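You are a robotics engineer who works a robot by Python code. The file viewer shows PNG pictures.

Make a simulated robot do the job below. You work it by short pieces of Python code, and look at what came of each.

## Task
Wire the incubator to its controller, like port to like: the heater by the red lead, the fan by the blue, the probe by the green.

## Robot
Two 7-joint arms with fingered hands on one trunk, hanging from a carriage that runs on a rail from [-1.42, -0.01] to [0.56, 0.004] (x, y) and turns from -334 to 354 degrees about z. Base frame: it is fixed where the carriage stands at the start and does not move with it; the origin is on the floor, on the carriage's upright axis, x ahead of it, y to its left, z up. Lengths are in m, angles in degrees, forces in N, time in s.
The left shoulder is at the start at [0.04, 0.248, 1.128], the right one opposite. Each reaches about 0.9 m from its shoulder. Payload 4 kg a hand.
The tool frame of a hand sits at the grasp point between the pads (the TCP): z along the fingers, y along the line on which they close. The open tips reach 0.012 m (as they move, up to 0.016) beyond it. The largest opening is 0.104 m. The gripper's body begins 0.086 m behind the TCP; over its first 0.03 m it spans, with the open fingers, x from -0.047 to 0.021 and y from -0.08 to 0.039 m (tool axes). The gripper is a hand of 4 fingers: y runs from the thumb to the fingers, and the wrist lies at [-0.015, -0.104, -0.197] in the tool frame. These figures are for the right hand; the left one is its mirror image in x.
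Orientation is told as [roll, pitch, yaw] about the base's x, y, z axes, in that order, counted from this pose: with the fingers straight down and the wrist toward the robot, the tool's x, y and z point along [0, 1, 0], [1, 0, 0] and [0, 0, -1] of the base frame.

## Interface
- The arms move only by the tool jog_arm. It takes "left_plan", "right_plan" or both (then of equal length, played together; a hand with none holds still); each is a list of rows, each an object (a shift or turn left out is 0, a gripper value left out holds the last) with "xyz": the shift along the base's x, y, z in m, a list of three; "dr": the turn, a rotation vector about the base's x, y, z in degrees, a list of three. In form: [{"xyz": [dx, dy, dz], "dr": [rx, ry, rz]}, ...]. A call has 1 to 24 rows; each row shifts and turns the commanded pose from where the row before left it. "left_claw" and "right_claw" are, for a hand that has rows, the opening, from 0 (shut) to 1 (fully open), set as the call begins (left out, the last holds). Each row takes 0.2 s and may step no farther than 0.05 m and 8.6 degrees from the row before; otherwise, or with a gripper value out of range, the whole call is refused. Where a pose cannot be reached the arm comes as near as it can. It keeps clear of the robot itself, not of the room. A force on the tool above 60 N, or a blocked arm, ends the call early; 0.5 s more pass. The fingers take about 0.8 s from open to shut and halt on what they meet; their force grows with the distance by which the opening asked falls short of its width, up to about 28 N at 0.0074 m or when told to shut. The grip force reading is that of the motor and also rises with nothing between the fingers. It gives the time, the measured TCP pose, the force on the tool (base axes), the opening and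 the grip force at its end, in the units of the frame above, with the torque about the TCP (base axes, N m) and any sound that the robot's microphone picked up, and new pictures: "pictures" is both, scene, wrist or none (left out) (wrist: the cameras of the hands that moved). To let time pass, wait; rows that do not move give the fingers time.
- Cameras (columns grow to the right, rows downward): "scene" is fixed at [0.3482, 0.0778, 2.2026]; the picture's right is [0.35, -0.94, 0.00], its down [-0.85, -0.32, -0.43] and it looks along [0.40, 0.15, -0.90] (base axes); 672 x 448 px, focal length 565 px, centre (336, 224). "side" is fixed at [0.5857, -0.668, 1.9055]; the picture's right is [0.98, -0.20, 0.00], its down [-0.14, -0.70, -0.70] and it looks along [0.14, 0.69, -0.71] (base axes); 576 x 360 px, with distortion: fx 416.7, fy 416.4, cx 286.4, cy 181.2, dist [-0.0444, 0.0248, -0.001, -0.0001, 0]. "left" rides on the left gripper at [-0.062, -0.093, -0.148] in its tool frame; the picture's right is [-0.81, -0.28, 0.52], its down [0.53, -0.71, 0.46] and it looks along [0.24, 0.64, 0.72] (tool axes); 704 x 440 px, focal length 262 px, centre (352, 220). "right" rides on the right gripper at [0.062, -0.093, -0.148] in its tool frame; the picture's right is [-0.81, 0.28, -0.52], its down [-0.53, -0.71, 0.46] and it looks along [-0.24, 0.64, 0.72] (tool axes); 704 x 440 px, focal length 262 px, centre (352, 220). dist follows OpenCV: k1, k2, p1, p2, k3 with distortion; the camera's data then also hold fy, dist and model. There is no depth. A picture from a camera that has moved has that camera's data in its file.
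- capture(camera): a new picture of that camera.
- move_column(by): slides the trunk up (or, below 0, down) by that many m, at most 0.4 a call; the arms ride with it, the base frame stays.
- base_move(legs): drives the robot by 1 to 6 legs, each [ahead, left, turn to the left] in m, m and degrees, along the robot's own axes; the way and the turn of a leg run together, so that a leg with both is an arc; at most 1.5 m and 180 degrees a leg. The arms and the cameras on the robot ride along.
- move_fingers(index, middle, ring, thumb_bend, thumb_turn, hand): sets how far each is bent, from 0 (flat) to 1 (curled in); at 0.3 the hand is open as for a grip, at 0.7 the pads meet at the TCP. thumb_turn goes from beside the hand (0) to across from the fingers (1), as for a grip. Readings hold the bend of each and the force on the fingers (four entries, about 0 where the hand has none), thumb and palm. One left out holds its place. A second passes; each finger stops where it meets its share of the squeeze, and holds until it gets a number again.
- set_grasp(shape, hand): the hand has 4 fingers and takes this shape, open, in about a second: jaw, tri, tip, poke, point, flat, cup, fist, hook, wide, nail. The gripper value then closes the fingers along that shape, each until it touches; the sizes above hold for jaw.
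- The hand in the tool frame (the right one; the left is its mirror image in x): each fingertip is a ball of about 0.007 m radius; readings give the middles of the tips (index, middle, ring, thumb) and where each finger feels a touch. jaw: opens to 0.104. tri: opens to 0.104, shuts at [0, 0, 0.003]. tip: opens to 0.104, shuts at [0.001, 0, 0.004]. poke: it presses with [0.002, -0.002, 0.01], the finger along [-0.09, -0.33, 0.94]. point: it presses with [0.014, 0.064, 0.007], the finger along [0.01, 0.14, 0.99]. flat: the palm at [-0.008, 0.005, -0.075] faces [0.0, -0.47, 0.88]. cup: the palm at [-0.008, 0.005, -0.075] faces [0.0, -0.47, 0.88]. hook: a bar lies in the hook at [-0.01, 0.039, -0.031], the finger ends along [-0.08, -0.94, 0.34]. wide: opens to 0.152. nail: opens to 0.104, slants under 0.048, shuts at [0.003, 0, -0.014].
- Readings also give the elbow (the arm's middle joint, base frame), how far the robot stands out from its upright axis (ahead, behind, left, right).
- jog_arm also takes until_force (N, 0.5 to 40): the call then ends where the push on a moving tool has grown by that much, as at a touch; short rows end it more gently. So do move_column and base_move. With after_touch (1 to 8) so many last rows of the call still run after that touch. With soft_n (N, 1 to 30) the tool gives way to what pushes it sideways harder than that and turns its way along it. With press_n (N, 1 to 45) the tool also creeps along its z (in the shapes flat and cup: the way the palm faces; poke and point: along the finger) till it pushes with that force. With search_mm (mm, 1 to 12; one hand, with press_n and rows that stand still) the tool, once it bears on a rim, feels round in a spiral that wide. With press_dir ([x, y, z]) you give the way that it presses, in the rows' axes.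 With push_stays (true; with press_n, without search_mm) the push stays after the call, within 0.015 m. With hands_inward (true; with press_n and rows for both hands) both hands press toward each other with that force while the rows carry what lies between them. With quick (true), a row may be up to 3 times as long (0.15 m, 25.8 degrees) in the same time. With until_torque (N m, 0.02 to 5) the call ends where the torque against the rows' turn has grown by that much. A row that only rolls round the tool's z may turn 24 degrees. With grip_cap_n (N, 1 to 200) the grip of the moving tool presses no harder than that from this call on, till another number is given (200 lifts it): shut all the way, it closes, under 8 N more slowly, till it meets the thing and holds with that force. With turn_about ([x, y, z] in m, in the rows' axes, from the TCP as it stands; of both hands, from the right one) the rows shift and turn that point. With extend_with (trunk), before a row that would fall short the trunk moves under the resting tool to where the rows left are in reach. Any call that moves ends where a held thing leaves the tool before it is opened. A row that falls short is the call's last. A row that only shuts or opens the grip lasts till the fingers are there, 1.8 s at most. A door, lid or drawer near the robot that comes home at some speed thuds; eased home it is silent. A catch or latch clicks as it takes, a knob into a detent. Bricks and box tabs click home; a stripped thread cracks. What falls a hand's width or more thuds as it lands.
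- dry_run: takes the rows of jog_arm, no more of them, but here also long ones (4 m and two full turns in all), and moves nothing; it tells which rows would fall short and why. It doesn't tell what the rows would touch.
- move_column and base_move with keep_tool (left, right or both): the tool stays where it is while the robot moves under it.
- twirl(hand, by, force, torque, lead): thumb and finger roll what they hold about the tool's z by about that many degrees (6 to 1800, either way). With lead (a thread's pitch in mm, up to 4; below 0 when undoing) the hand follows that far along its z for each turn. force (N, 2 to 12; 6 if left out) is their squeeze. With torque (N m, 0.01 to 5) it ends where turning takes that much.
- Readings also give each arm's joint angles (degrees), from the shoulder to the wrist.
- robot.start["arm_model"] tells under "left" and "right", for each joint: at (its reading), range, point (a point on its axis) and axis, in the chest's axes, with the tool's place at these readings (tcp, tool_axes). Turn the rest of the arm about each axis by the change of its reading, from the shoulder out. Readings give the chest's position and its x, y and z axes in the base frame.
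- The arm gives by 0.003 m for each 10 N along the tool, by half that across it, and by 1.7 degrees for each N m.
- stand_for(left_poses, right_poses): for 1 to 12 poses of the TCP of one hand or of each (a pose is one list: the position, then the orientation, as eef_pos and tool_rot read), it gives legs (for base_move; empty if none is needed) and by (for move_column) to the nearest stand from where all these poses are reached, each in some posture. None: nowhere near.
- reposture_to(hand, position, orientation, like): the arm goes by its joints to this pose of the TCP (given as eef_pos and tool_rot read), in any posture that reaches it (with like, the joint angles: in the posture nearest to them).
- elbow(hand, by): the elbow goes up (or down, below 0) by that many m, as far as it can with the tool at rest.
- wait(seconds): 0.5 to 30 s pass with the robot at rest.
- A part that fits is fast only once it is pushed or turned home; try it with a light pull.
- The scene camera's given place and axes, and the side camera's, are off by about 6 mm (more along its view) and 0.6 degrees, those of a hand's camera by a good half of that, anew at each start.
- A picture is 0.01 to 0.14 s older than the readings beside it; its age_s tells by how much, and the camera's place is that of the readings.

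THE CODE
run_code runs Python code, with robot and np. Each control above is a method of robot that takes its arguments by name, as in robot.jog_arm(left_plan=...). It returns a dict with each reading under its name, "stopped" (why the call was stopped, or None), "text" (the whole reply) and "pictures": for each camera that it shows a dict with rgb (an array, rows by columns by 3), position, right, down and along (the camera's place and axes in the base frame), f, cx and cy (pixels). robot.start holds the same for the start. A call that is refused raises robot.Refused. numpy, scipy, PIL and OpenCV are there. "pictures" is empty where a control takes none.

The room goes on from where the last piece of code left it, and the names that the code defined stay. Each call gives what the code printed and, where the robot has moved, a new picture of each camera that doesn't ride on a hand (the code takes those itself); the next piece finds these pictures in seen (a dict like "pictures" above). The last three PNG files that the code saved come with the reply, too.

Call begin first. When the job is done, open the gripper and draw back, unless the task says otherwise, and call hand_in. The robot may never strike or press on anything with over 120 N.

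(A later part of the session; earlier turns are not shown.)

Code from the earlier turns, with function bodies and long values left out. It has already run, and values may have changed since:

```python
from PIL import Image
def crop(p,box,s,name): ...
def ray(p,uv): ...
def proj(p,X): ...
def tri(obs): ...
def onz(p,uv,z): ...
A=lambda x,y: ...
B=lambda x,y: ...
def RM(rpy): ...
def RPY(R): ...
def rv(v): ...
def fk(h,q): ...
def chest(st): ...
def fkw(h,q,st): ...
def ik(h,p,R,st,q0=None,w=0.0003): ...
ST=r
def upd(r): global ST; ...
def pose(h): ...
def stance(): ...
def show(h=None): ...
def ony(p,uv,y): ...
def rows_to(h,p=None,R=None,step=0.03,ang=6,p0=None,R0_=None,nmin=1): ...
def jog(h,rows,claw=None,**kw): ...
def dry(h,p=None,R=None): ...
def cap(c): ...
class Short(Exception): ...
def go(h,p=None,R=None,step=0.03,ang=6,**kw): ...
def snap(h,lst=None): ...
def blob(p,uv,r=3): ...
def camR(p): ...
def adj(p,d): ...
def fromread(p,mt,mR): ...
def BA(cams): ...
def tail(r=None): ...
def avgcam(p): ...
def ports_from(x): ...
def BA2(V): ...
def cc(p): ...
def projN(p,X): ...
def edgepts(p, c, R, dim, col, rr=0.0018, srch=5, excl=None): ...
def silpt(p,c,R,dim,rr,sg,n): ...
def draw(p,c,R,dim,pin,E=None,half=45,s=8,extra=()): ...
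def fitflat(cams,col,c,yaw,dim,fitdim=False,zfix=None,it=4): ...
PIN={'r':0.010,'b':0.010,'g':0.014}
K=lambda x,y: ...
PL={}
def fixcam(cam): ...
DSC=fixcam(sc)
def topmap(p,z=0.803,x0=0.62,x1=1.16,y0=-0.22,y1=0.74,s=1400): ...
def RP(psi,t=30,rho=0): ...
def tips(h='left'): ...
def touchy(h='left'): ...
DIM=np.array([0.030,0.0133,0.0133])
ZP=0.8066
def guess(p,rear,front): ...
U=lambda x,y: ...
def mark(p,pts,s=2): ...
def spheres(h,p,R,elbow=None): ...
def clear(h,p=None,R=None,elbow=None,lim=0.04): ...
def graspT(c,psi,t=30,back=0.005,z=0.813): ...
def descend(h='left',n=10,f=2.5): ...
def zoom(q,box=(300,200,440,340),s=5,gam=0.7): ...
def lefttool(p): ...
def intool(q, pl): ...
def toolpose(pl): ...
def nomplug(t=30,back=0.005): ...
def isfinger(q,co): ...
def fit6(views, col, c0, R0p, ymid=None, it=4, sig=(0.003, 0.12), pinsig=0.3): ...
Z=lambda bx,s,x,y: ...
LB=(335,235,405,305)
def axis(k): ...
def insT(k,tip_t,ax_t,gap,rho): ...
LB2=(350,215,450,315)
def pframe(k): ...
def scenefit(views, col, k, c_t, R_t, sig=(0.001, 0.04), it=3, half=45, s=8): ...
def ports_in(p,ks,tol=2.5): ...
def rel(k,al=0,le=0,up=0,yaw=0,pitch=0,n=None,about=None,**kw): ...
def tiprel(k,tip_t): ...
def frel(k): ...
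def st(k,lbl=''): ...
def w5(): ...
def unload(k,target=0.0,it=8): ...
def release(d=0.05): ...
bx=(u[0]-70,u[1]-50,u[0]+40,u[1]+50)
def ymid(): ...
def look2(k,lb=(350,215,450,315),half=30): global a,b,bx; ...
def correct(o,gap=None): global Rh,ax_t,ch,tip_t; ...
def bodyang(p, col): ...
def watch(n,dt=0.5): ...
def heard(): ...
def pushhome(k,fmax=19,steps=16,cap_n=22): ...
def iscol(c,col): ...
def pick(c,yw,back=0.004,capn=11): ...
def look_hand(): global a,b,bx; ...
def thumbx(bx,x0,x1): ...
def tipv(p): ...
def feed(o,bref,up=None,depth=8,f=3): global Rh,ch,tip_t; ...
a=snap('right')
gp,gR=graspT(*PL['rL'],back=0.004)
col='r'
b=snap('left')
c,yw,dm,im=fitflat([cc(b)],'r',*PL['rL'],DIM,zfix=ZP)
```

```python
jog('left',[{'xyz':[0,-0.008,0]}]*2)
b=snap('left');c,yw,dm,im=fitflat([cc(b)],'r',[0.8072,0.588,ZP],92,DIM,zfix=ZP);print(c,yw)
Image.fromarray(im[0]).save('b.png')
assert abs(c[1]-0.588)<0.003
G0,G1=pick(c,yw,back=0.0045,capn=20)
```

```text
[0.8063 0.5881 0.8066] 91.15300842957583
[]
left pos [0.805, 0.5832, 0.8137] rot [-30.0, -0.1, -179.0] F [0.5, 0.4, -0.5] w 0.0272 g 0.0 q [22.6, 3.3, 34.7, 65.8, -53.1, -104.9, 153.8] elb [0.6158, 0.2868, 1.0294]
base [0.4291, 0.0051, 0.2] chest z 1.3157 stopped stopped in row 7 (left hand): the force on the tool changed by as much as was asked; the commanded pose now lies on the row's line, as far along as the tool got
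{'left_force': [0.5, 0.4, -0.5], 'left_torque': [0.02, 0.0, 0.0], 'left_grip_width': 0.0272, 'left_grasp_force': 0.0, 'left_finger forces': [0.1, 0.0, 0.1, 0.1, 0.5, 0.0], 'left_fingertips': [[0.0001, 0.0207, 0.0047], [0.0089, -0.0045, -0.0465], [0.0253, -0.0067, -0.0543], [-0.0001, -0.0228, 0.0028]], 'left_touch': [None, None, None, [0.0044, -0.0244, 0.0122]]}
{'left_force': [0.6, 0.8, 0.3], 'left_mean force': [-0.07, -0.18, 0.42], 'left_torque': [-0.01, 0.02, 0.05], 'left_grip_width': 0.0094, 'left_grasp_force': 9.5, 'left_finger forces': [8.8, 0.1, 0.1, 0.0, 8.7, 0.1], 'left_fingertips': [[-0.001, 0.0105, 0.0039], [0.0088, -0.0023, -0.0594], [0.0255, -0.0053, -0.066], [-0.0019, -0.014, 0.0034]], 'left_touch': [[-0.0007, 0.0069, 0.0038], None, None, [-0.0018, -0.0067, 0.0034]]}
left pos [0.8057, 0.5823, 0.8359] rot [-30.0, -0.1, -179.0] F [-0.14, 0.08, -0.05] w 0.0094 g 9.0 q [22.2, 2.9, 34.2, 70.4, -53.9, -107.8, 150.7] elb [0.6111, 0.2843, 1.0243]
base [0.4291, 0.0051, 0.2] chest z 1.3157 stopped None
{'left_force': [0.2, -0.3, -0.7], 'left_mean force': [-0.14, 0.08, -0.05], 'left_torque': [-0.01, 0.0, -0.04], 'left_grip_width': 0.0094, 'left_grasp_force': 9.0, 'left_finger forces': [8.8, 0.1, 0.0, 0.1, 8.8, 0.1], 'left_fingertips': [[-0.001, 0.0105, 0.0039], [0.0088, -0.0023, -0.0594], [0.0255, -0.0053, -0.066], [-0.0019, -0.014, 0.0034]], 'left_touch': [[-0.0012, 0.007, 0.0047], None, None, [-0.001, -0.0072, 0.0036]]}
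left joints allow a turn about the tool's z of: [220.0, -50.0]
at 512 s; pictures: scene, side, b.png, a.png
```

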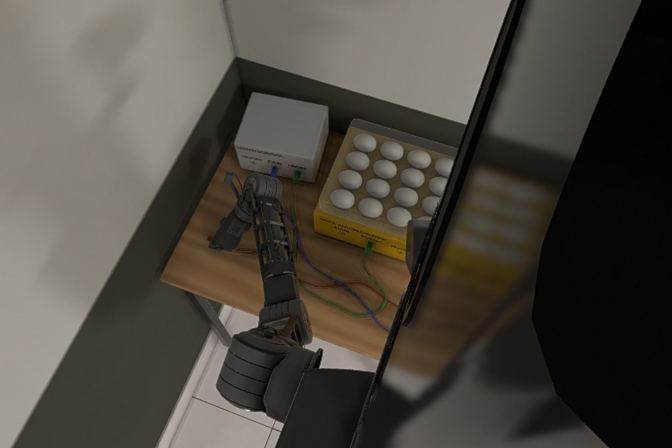

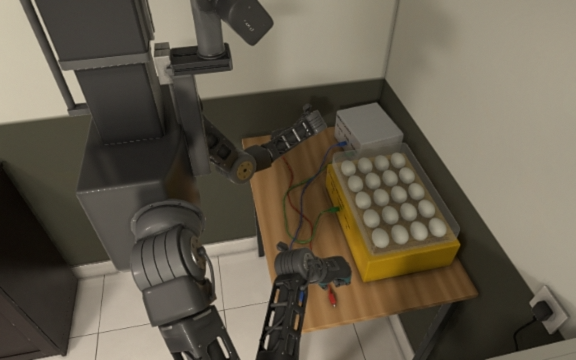

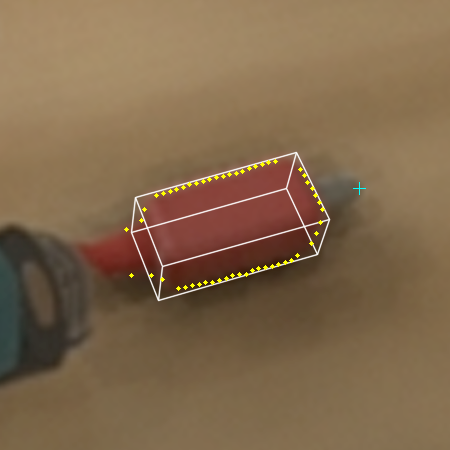

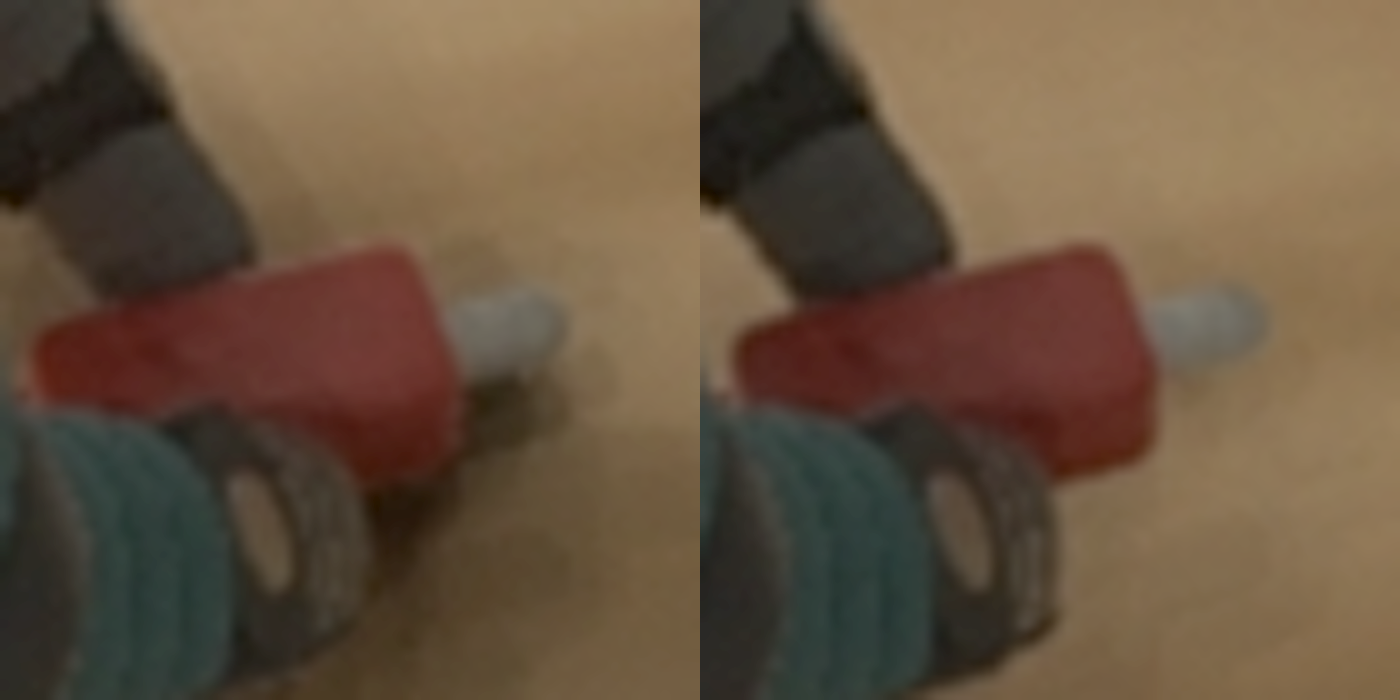

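```python
go('left',[0.83,0.56,0.86],RP(60),step=0.012,ang=3)
go('left',[0.87,0.52,0.875],RP(20,30,8),step=0.012,ang=3)
go('left',[0.885,0.49,0.88],RP(-12,30,15),step=0.012,ang=3);show('left');touchy()
Rr=RM([0,-38,50]);pr_=[0.86,0.29,0.92];print(clear('right',pr_,Rr,[0.63,-0.22,1.03]))
go('right',[0.84,0.10,0.95],[0,-25,40]);go('right',[0.85,0.20,0.95],[0,-35,48]);go('right',pr_,Rr,until_force=3);show('right');print(clear('right'))
look_hand()
```

```text
left pos [0.8844, 0.4893, 0.8812] rot [-30.2, 14.9, 78.0] F [0.8, -0.6, -0.1] w 0.0093 g 9.1 q [-16.6, 25.8, 18.1, 110.6, 13.4, -68.9, 87.2] elb [0.4161, 0.4003, 1.0332]
base [0.4291, 0.0051, 0.2] chest z 1.3156 stopped None
{'left_force': [0.8, -0.6, -0.1], 'left_torque': [0.01, -0.02, -0.04], 'left_grip_width': 0.0093, 'left_grasp_force': 9.1, 'left_finger forces': [9.0, 0.0, 0.0, 0.0, 8.8, 0.0], 'left_fingertips': [[-0.001, 0.0105, 0.0039], [0.0088, -0.0023, -0.0594], [0.0252, -0.0046, -0.066], [-0.0015, -0.0117, 0.0027]], 'left_touch': [[-0.0011, 0.007, 0.0036], None, None, [-0.001, -0.0075, 0.0034]]}
[]
right pos [0.8615, 0.2897, 0.9207] rot [-0.2, -37.9, 50.2] F [-0.5, 0.3, -0.5] w 0.0247 g 0.0 q [25.8, -2.0, -72.5, 81.7, -27.1, -27.1, 53.5] elb [0.6211, -0.2042, 1.029]
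base [0.4292, 0.0051, 0.2] chest z 1.3148 stopped None
[]
(211, 148, 281, 218)
at 528 s; pictures: scene, side, a.png, b.png
```

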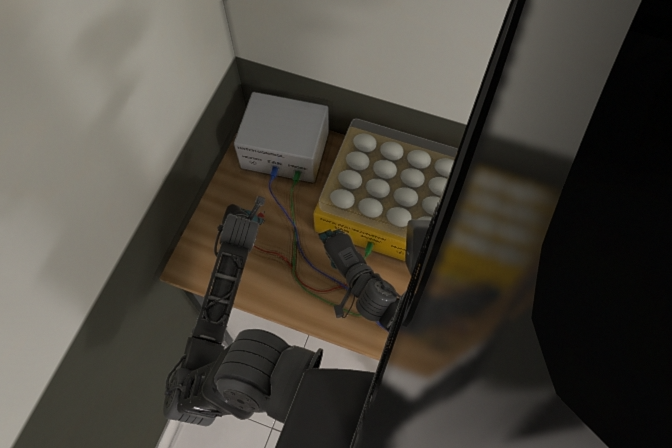

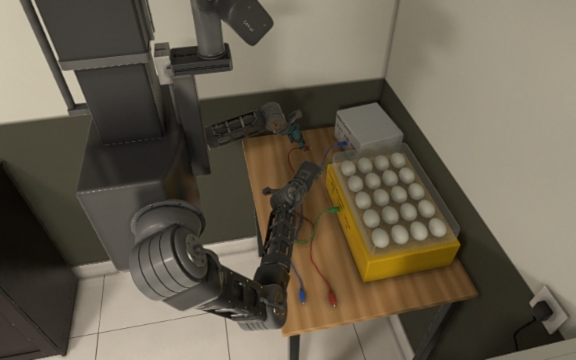

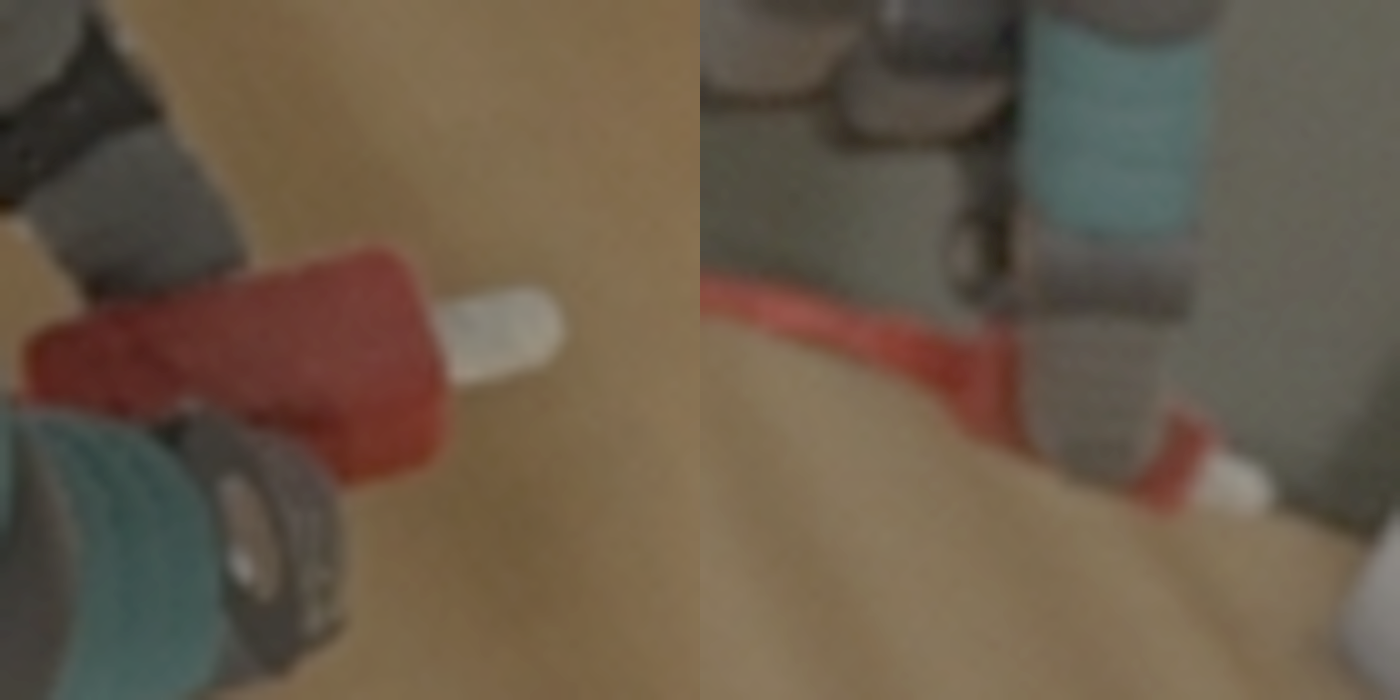

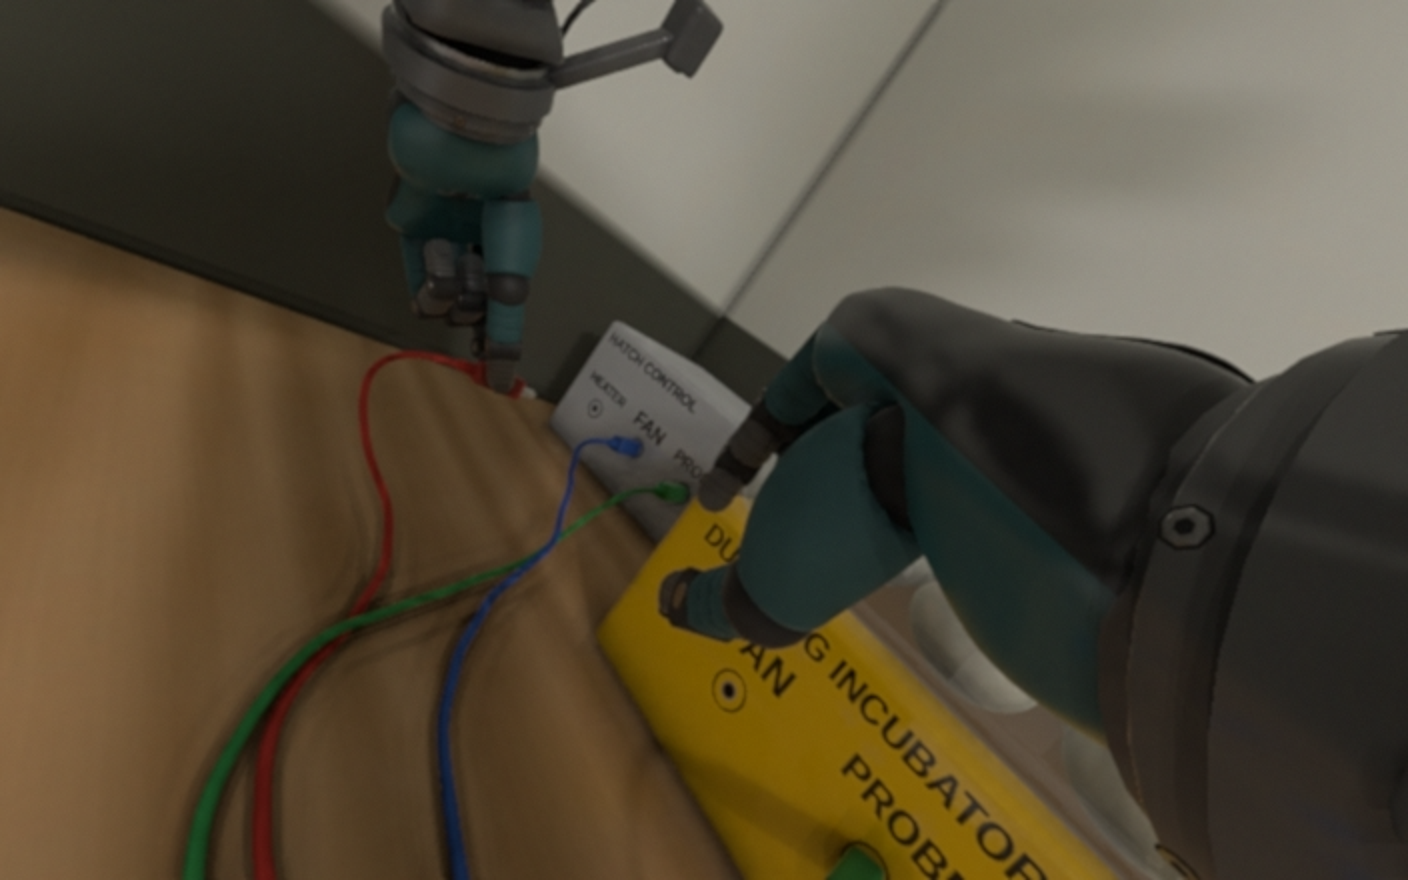

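```python
vl=(lefttool(b),Z(LB,10,566,318),Z(LB,10,465,340),isfinger);vr=(intool(cc(a),b),Z(bx,10,574,498),Z(bx,10,520,478),thumbx(bx,300,480))
c0,Rn=nomplug(back=0.004)
X,e=tri([(vl[0],vl[1]),(vr[0],vr[1])]);print(Rn.T@(X-c0)*1000,e)
ch,Rh,im=fit6([vl,vr],col,c0,Rn,ymid=ymid());Image.fromarray(im).save('b.png')
tip_t=ch+Rh[:,0]*(0.015+PIN[col]);ax_t=Rh[:,0];k='cHEAT'
p,R=insT(k,tip_t,ax_t,0.008,12);print(clear('left',p,R,[0.57,0.45,1.08]))
go('left',[0.94,0.565,0.87],R,step=0.01,ang=3);show('left');print(clear('left'))
go('left',p-axis(k)*0.03,R,step=0.01,until_force=3);go('left',p,R,step=0.006,until_force=3);show('left');print(clear('left'))
watch(3,1.0);look2(k)
```

```text
[25.0355 -0.7351  0.6529] [[0.6, 0.0], [-0.3, -0.1]]
dc(mm, along/side/up) [-0.6866  0.9304 -0.2362] roll,pitch(down+),yaw [ 9.1239 -1.5845 -2.9567] tip rel nominal [24.2707 -0.4084  0.3494] offs [[-0.1219  0.0879 -0.158 ]]
[]
left pos [0.938, 0.5641, 0.8694] rot [-28.1, 12.0, 100.8] F [0.0, 0.1, -0.3] w 0.0095 g 9.0 q [1.7, 23.7, 14.9, 92.4, -3.5, -75.7, 101.2] elb [0.5065, 0.3879, 1.024]
base [0.4291, 0.0051, 0.2] chest z 1.3148 stopped None
[]
left pos [1.0118, 0.5761, 0.8569] rot [-27.5, 12.1, 100.9] F [-0.1, -0.8, -0.3] w 0.0095 g 8.7 q [17.1, 24.2, 9.1, 72.8, -5.9, -70.4, 101.3] elb [0.5846, 0.3891, 1.042]
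base [0.4291, 0.0051, 0.2] chest z 1.3172 stopped None
[]
535.9 (np.float64(-19.2), np.float64(22.6), np.float64(45.5)) 9.3 [-0.001, 0.0105, 0.0039] [0.0002, -0.0118, 0.003] [0.66, 1.0, 1.0, 0.67, 1.0]
536.9 (np.float64(-19.2), np.float64(22.5), np.float64(45.5)) 8.7 [-0.001, 0.0105, 0.0039] [0.0002, -0.0118, 0.003] [0.66, 1.0, 1.0, 0.67, 1.0]
537.9 (np.float64(-19.2), np.float64(22.5), np.float64(45.5)) 8.8 [-0.001, 0.0105, 0.0039] [0.0002, -0.0118, 0.003] [0.66, 1.0, 1.0, 0.67, 1.0]
(259, 171, 319, 231) [-10.1   0.5   0.5]
at 538 s; pictures: scene, side, b.png, a.png
```

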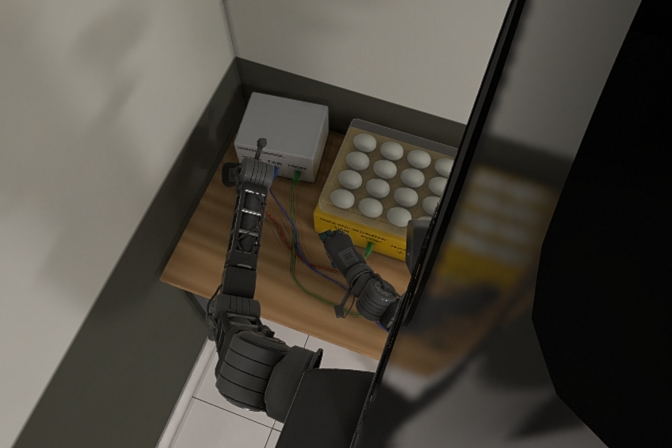

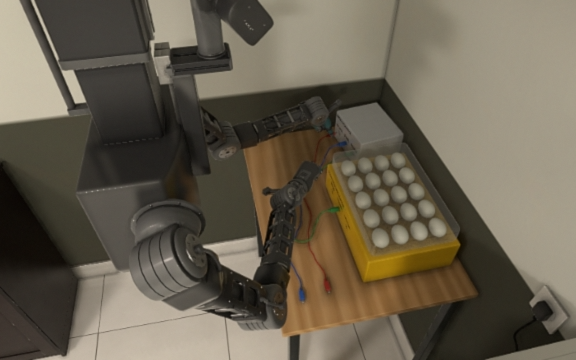

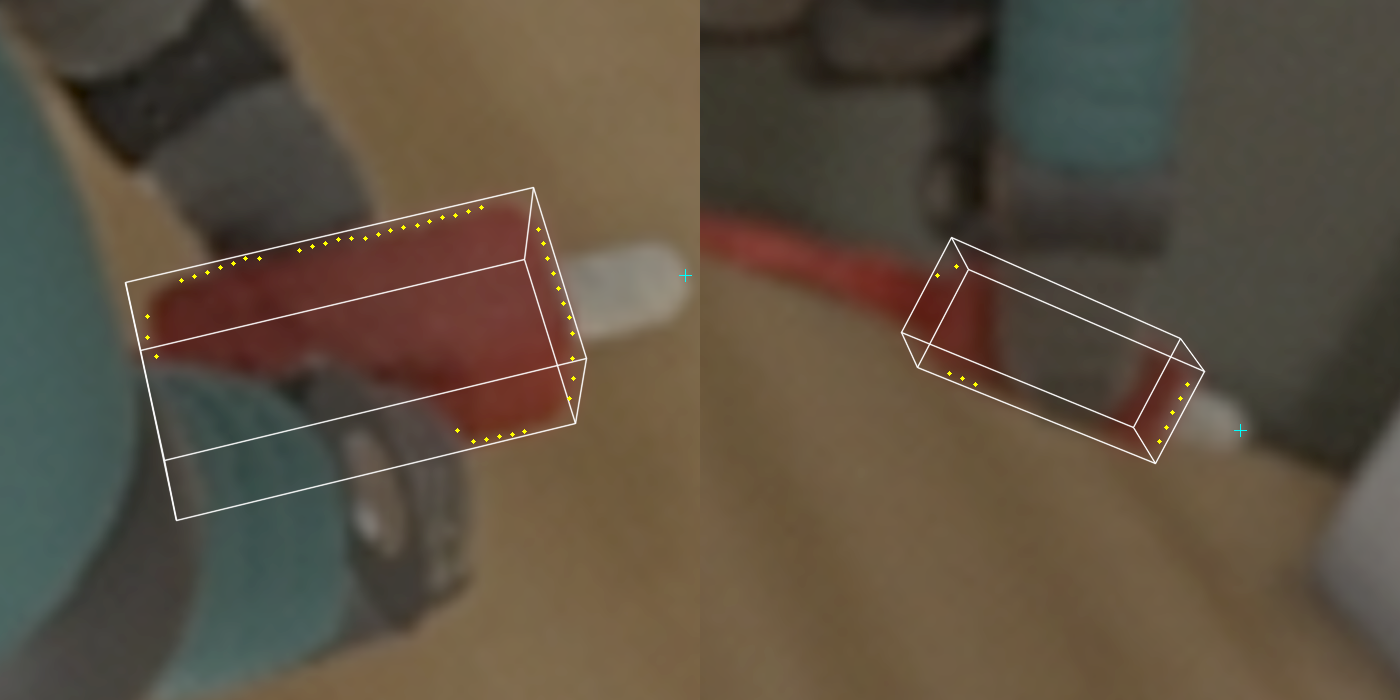

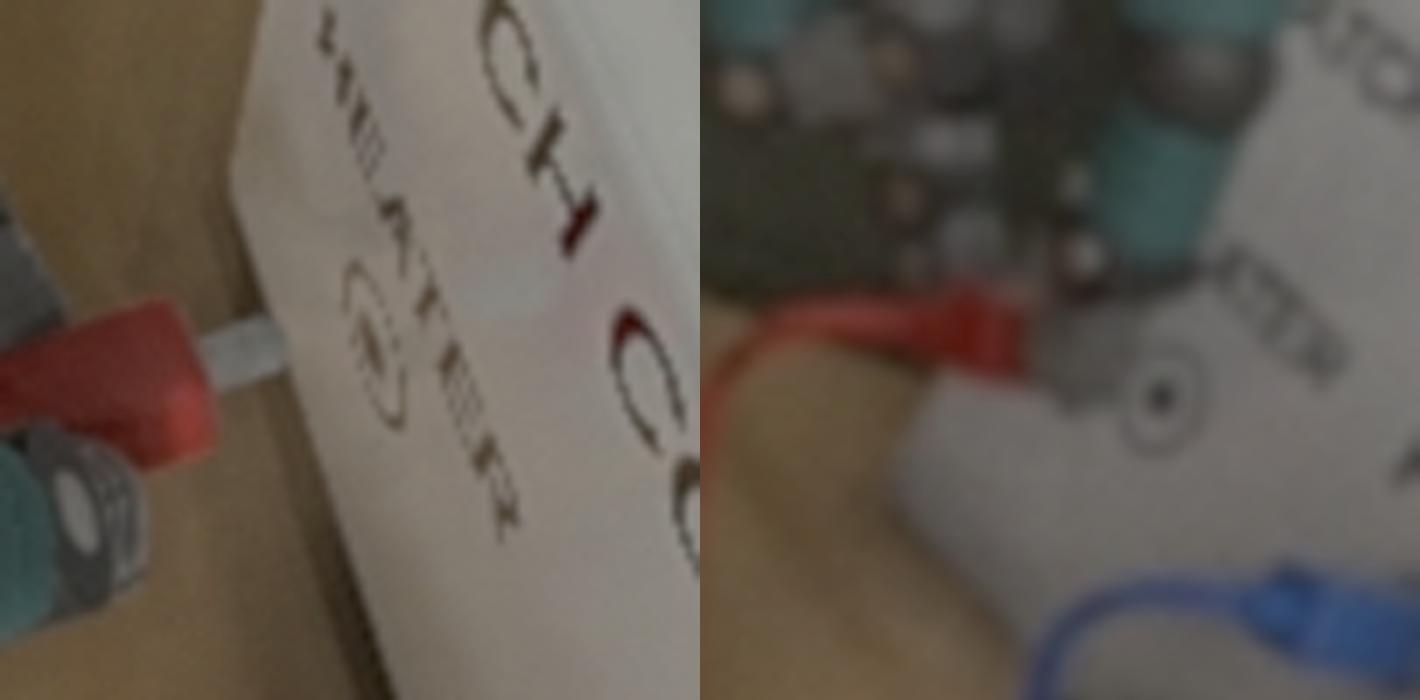

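```python
V=[dict(pic=b,pp=[Z(LB2,7,222,361),Z(LB2,7,268,345)],ports={k:Z(LB2,7,374,347)}),dict(pic=a,ports=ports_in(a,['cHEAT']),excl=lambda q,co:(q[0]>Z(bx,12,320,0)[0]))]
o,(c2,R2),im=scenefit(V,col,k,ch,Rh,sig=(0.001,0.05),it=4);Image.fromarray(im).save('b.png')
```

```text
cHEAT [-0.3 -0. ]; 
tip-port mm (along,left,up), axis deg (left,up): [-9.23  2.71  1.07  5.34  0.85] +- [0.32 0.57 1.74 1.14 2.96]
 in-hand change [ 0.47  0.34 -0.52] [-4.3 -1.8  5.1]
at 538 s; pictures: b.png
```

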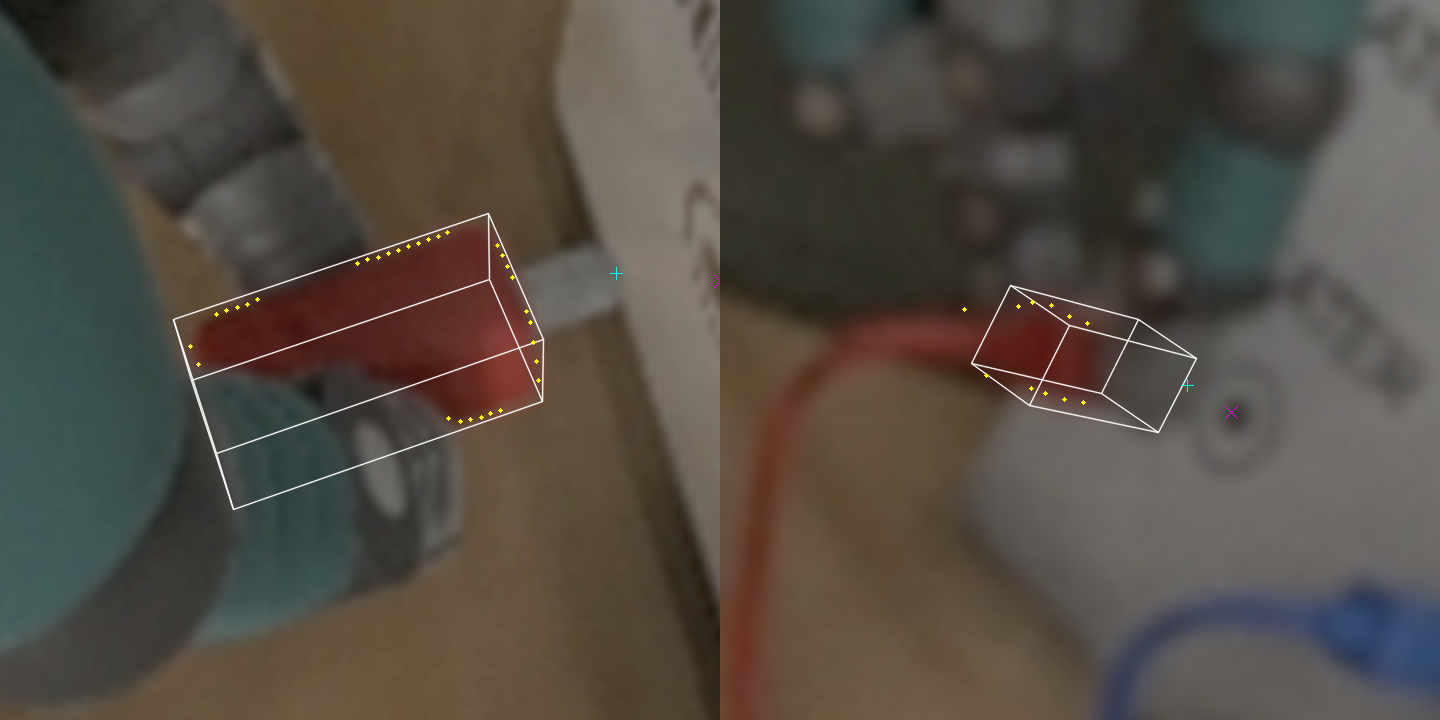

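```python
rel(k,yaw=-4.5,about=c2+R2[:,0]*(0.015+PIN[col]))
b=feed(o,b,up=0.7,depth=5)
```

```text
drift left mm 0.18 [-2.2  0.2 -0.3]
 [ 1.8  1.1 -0.9] [-2.5  0.7 -1.6] grip 19.9 w 0.0084 tq [0.01, 0.04, 0.04] []
stopped in row 12 (left hand): the force on the tool changed by as much as was asked; the commanded pose now lies on the row's line, as far along as the tool got
 [ 2.2  0.9 -0.6] [-1.3  1.3 -1.2] grip 8.7 w 0.0086 tq [0.01, 0.04, 0.01] []
at 544 s; pictures: scene, side, a.png
```

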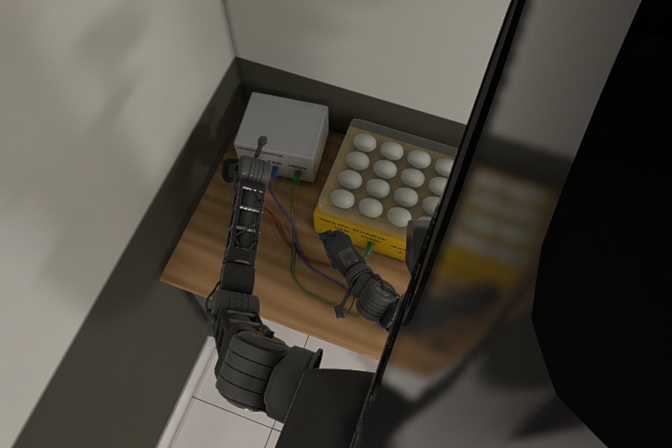

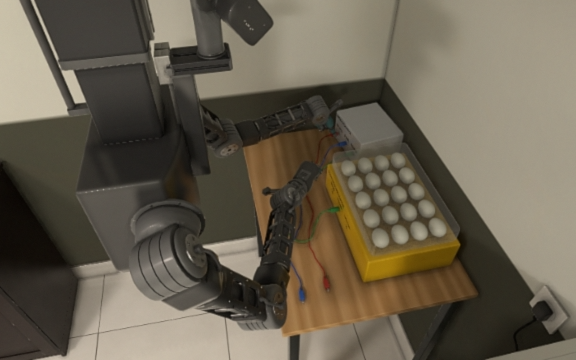

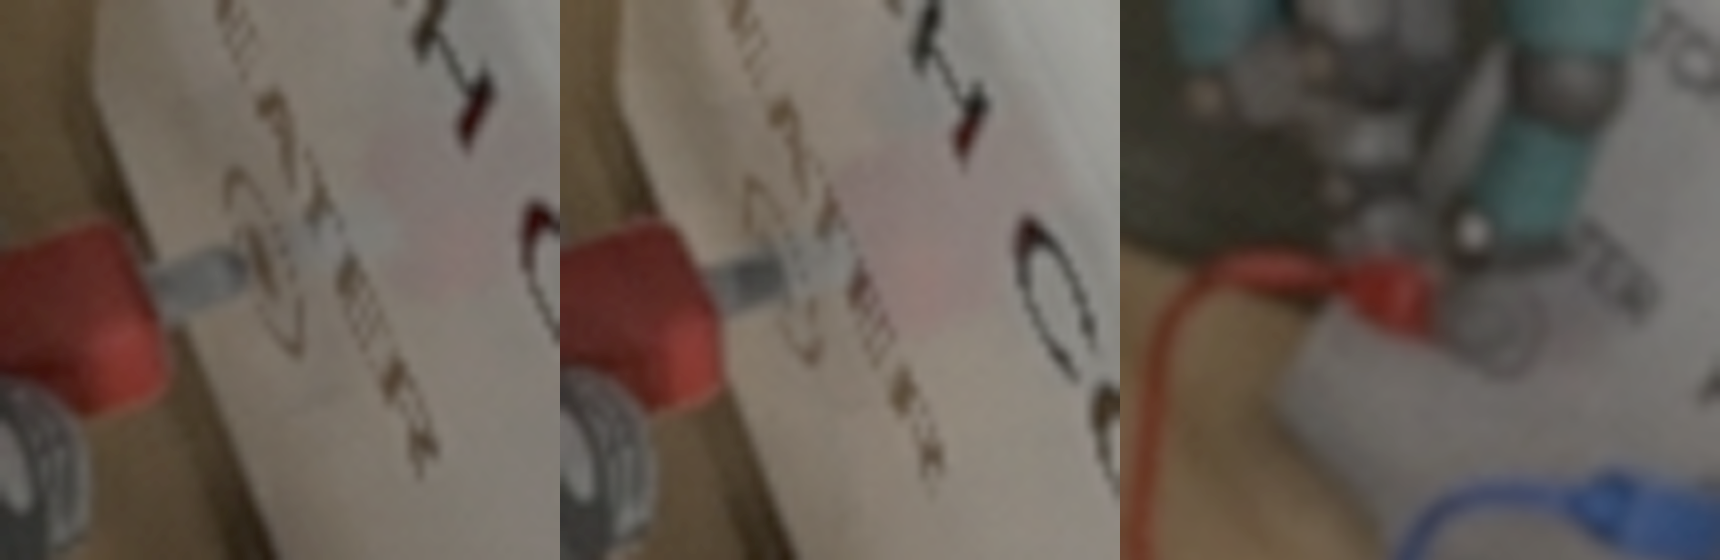

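```python
rel(k,le=0.3,up=-0.5);w5();st(k)
print(pushhome(k,steps=12,fmax=18))
b=cap('left');a=cap('right')
Image.fromarray(np.hstack([zoom(b,(340,230,420,300),10),zoom(a,(bx[0],bx[1]-5,bx[2],bx[3]+5),10)])).save('a.png')
```

```text
[ 2.2  0.8 -0.6] [-0.9 -0.1 -0.4] grip 9.2 w 0.0085 tq [0.0, -0.01, 0.0] []
push [ 3.8 -1.4 -2.1] [-2.7  1.4 -0.6] grip 19.3 w 0.0088 tq [-0.02, 0.0, 0.05] []
push [ 3.5  2.  -1.7] [-4.2  0.1  0.3] grip 22.0 w 0.0084 tq [-0.01, 0.0, 0.03] []
push [ 4.7  1.1 -2.4] [-5.8  1.   0. ] grip 22.0 w 0.0085 tq [0.01, -0.01, 0.02] []
push [ 5.7  1.8 -2.3] [-9.   0.5  0.3] grip 22.1 w 0.0085 tq [0.0, 0.02, 0.01] []
push [ 7.3  0.7 -3.4] [-12.5   0.1   2.4] grip 21.8 w 0.0078 tq [0.02, -0.02, -0.02] []
push [ 7.3  0.8 -3.3] [-12.8  -0.1   1.9] grip 21.7 w 0.0078 tq [0.01, 0.01, 0.03] []
push [ 7.8  0.6 -3.1] [-13.7   0.2   1.4] grip 22.6 w 0.0086 tq [-0.02, 0.02, 0.04] []
!! [10.8  2.2 -2.5] [-11.4  -1.    1.7] grip 22.6 w 0.0087 tq [-0.05, 0.01, -0.02] ['heard: snap']
push [10.9  2.2 -2.4] [-12.   -1.5   2.3] grip 22.2 w 0.0087 tq [-0.03, 0.03, -0.03] []
push [11.2  1.8 -2.3] [-14.8  -0.6   2.4] grip 21.6 w 0.0087 tq [-0.04, 0.04, -0.02] []
push [10.9  0.5 -2.2] [-14.5  -0.4   2.4] grip 21.8 w 0.0088 tq [0.0, 0.02, -0.01] []
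push [12.   1.1 -0.5] [-15.3  -0.1   1.7] grip 21.7 w 0.0087 tq [-0.02, 0.09, 0.15] []
True
at 559 s; pictures: scene, side, a.png
```

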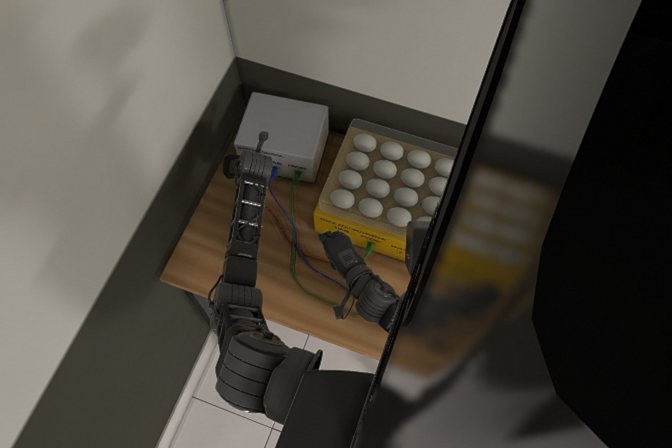

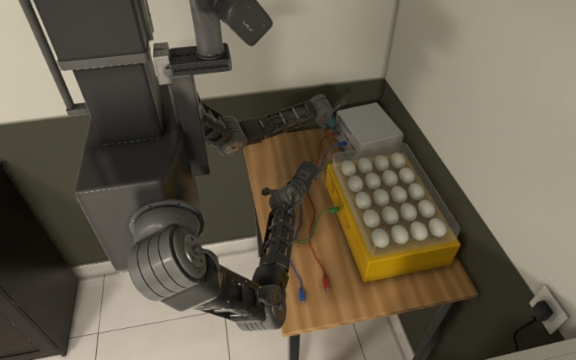

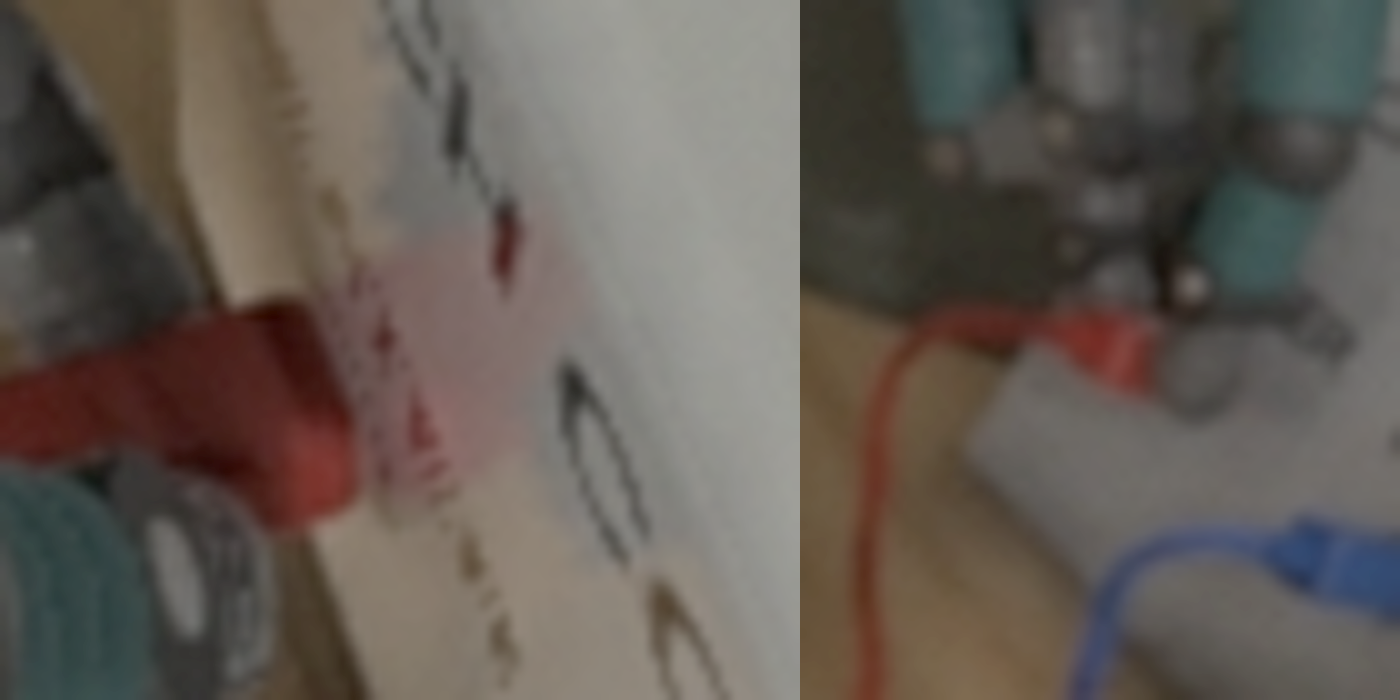

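```python
unload(k);unload(k,2.5);unload(k)
release()
go('left',[0.96,0.55,0.95],RM([-20,0,65]))
b=snap('left');crop(b,(0,0,704,440),2,'b.png')
go('right',[0.84,0.10,0.95],[0,-25,35]);go('right',[0.83,-0.10,0.92],[0,-5,15])
a=snap('right');crop(a,(0,0,704,440),2,'a.png');Image.fromarray(topmap(adj(cap('scene'),DSC))).save('c.png')
```

```text
unloaded to 0.0 [ 9.4  0.6 -0.7] [-1.1 -0.   0. ] grip 10.5 w 0.0095 tq [0.01, -0.01, 0.02] []
unloaded to 2.5 [ 8.8  0.7 -0.3] [ 2.  -0.6 -0.1] grip 10.8 w 0.0081 tq [-0.04, -0.02, 0.0] []
unloaded to 0.0 [10.   1.2 -0.5] [ 0.7  0.1 -0.5] grip 10.0 w 0.0082 tq [0.06, -0.02, 0.01] []
{'left_force': [0.0, -0.1, -0.5], 'left_mean force': [0.06, 0.05, -0.09], 'left_torque': [0.02, 0.0, -0.01], 'left_grip_width': 0.0299, 'left_grasp_force': 0.1, 'left_finger forces': [0.1, 0.0, 0.0, 0.0, 0.0, 0.0], 'left_fingertips': [[-0.0004, 0.0218, 0.0044], [0.008, -0.0038, -0.048], [0.0245, -0.0077, -0.0554], [0.0003, -0.0224, 0.0024]]}
left pos [1.0064, 0.5841, 0.8986] rot [-27.7, 12.0, 96.3] F [0.2, -0.2, 0.2] w 0.0299 g 0.2 q [15.6, 26.5, 11.8, 79.3, -1.2, -73.9, 93.9] elb [0.5763, 0.3997, 1.0476]
base [0.4291, 0.0051, 0.2] chest z 1.316 stopped None
at 581 s; pictures: scene, side, b.png, a.png, c.png
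```

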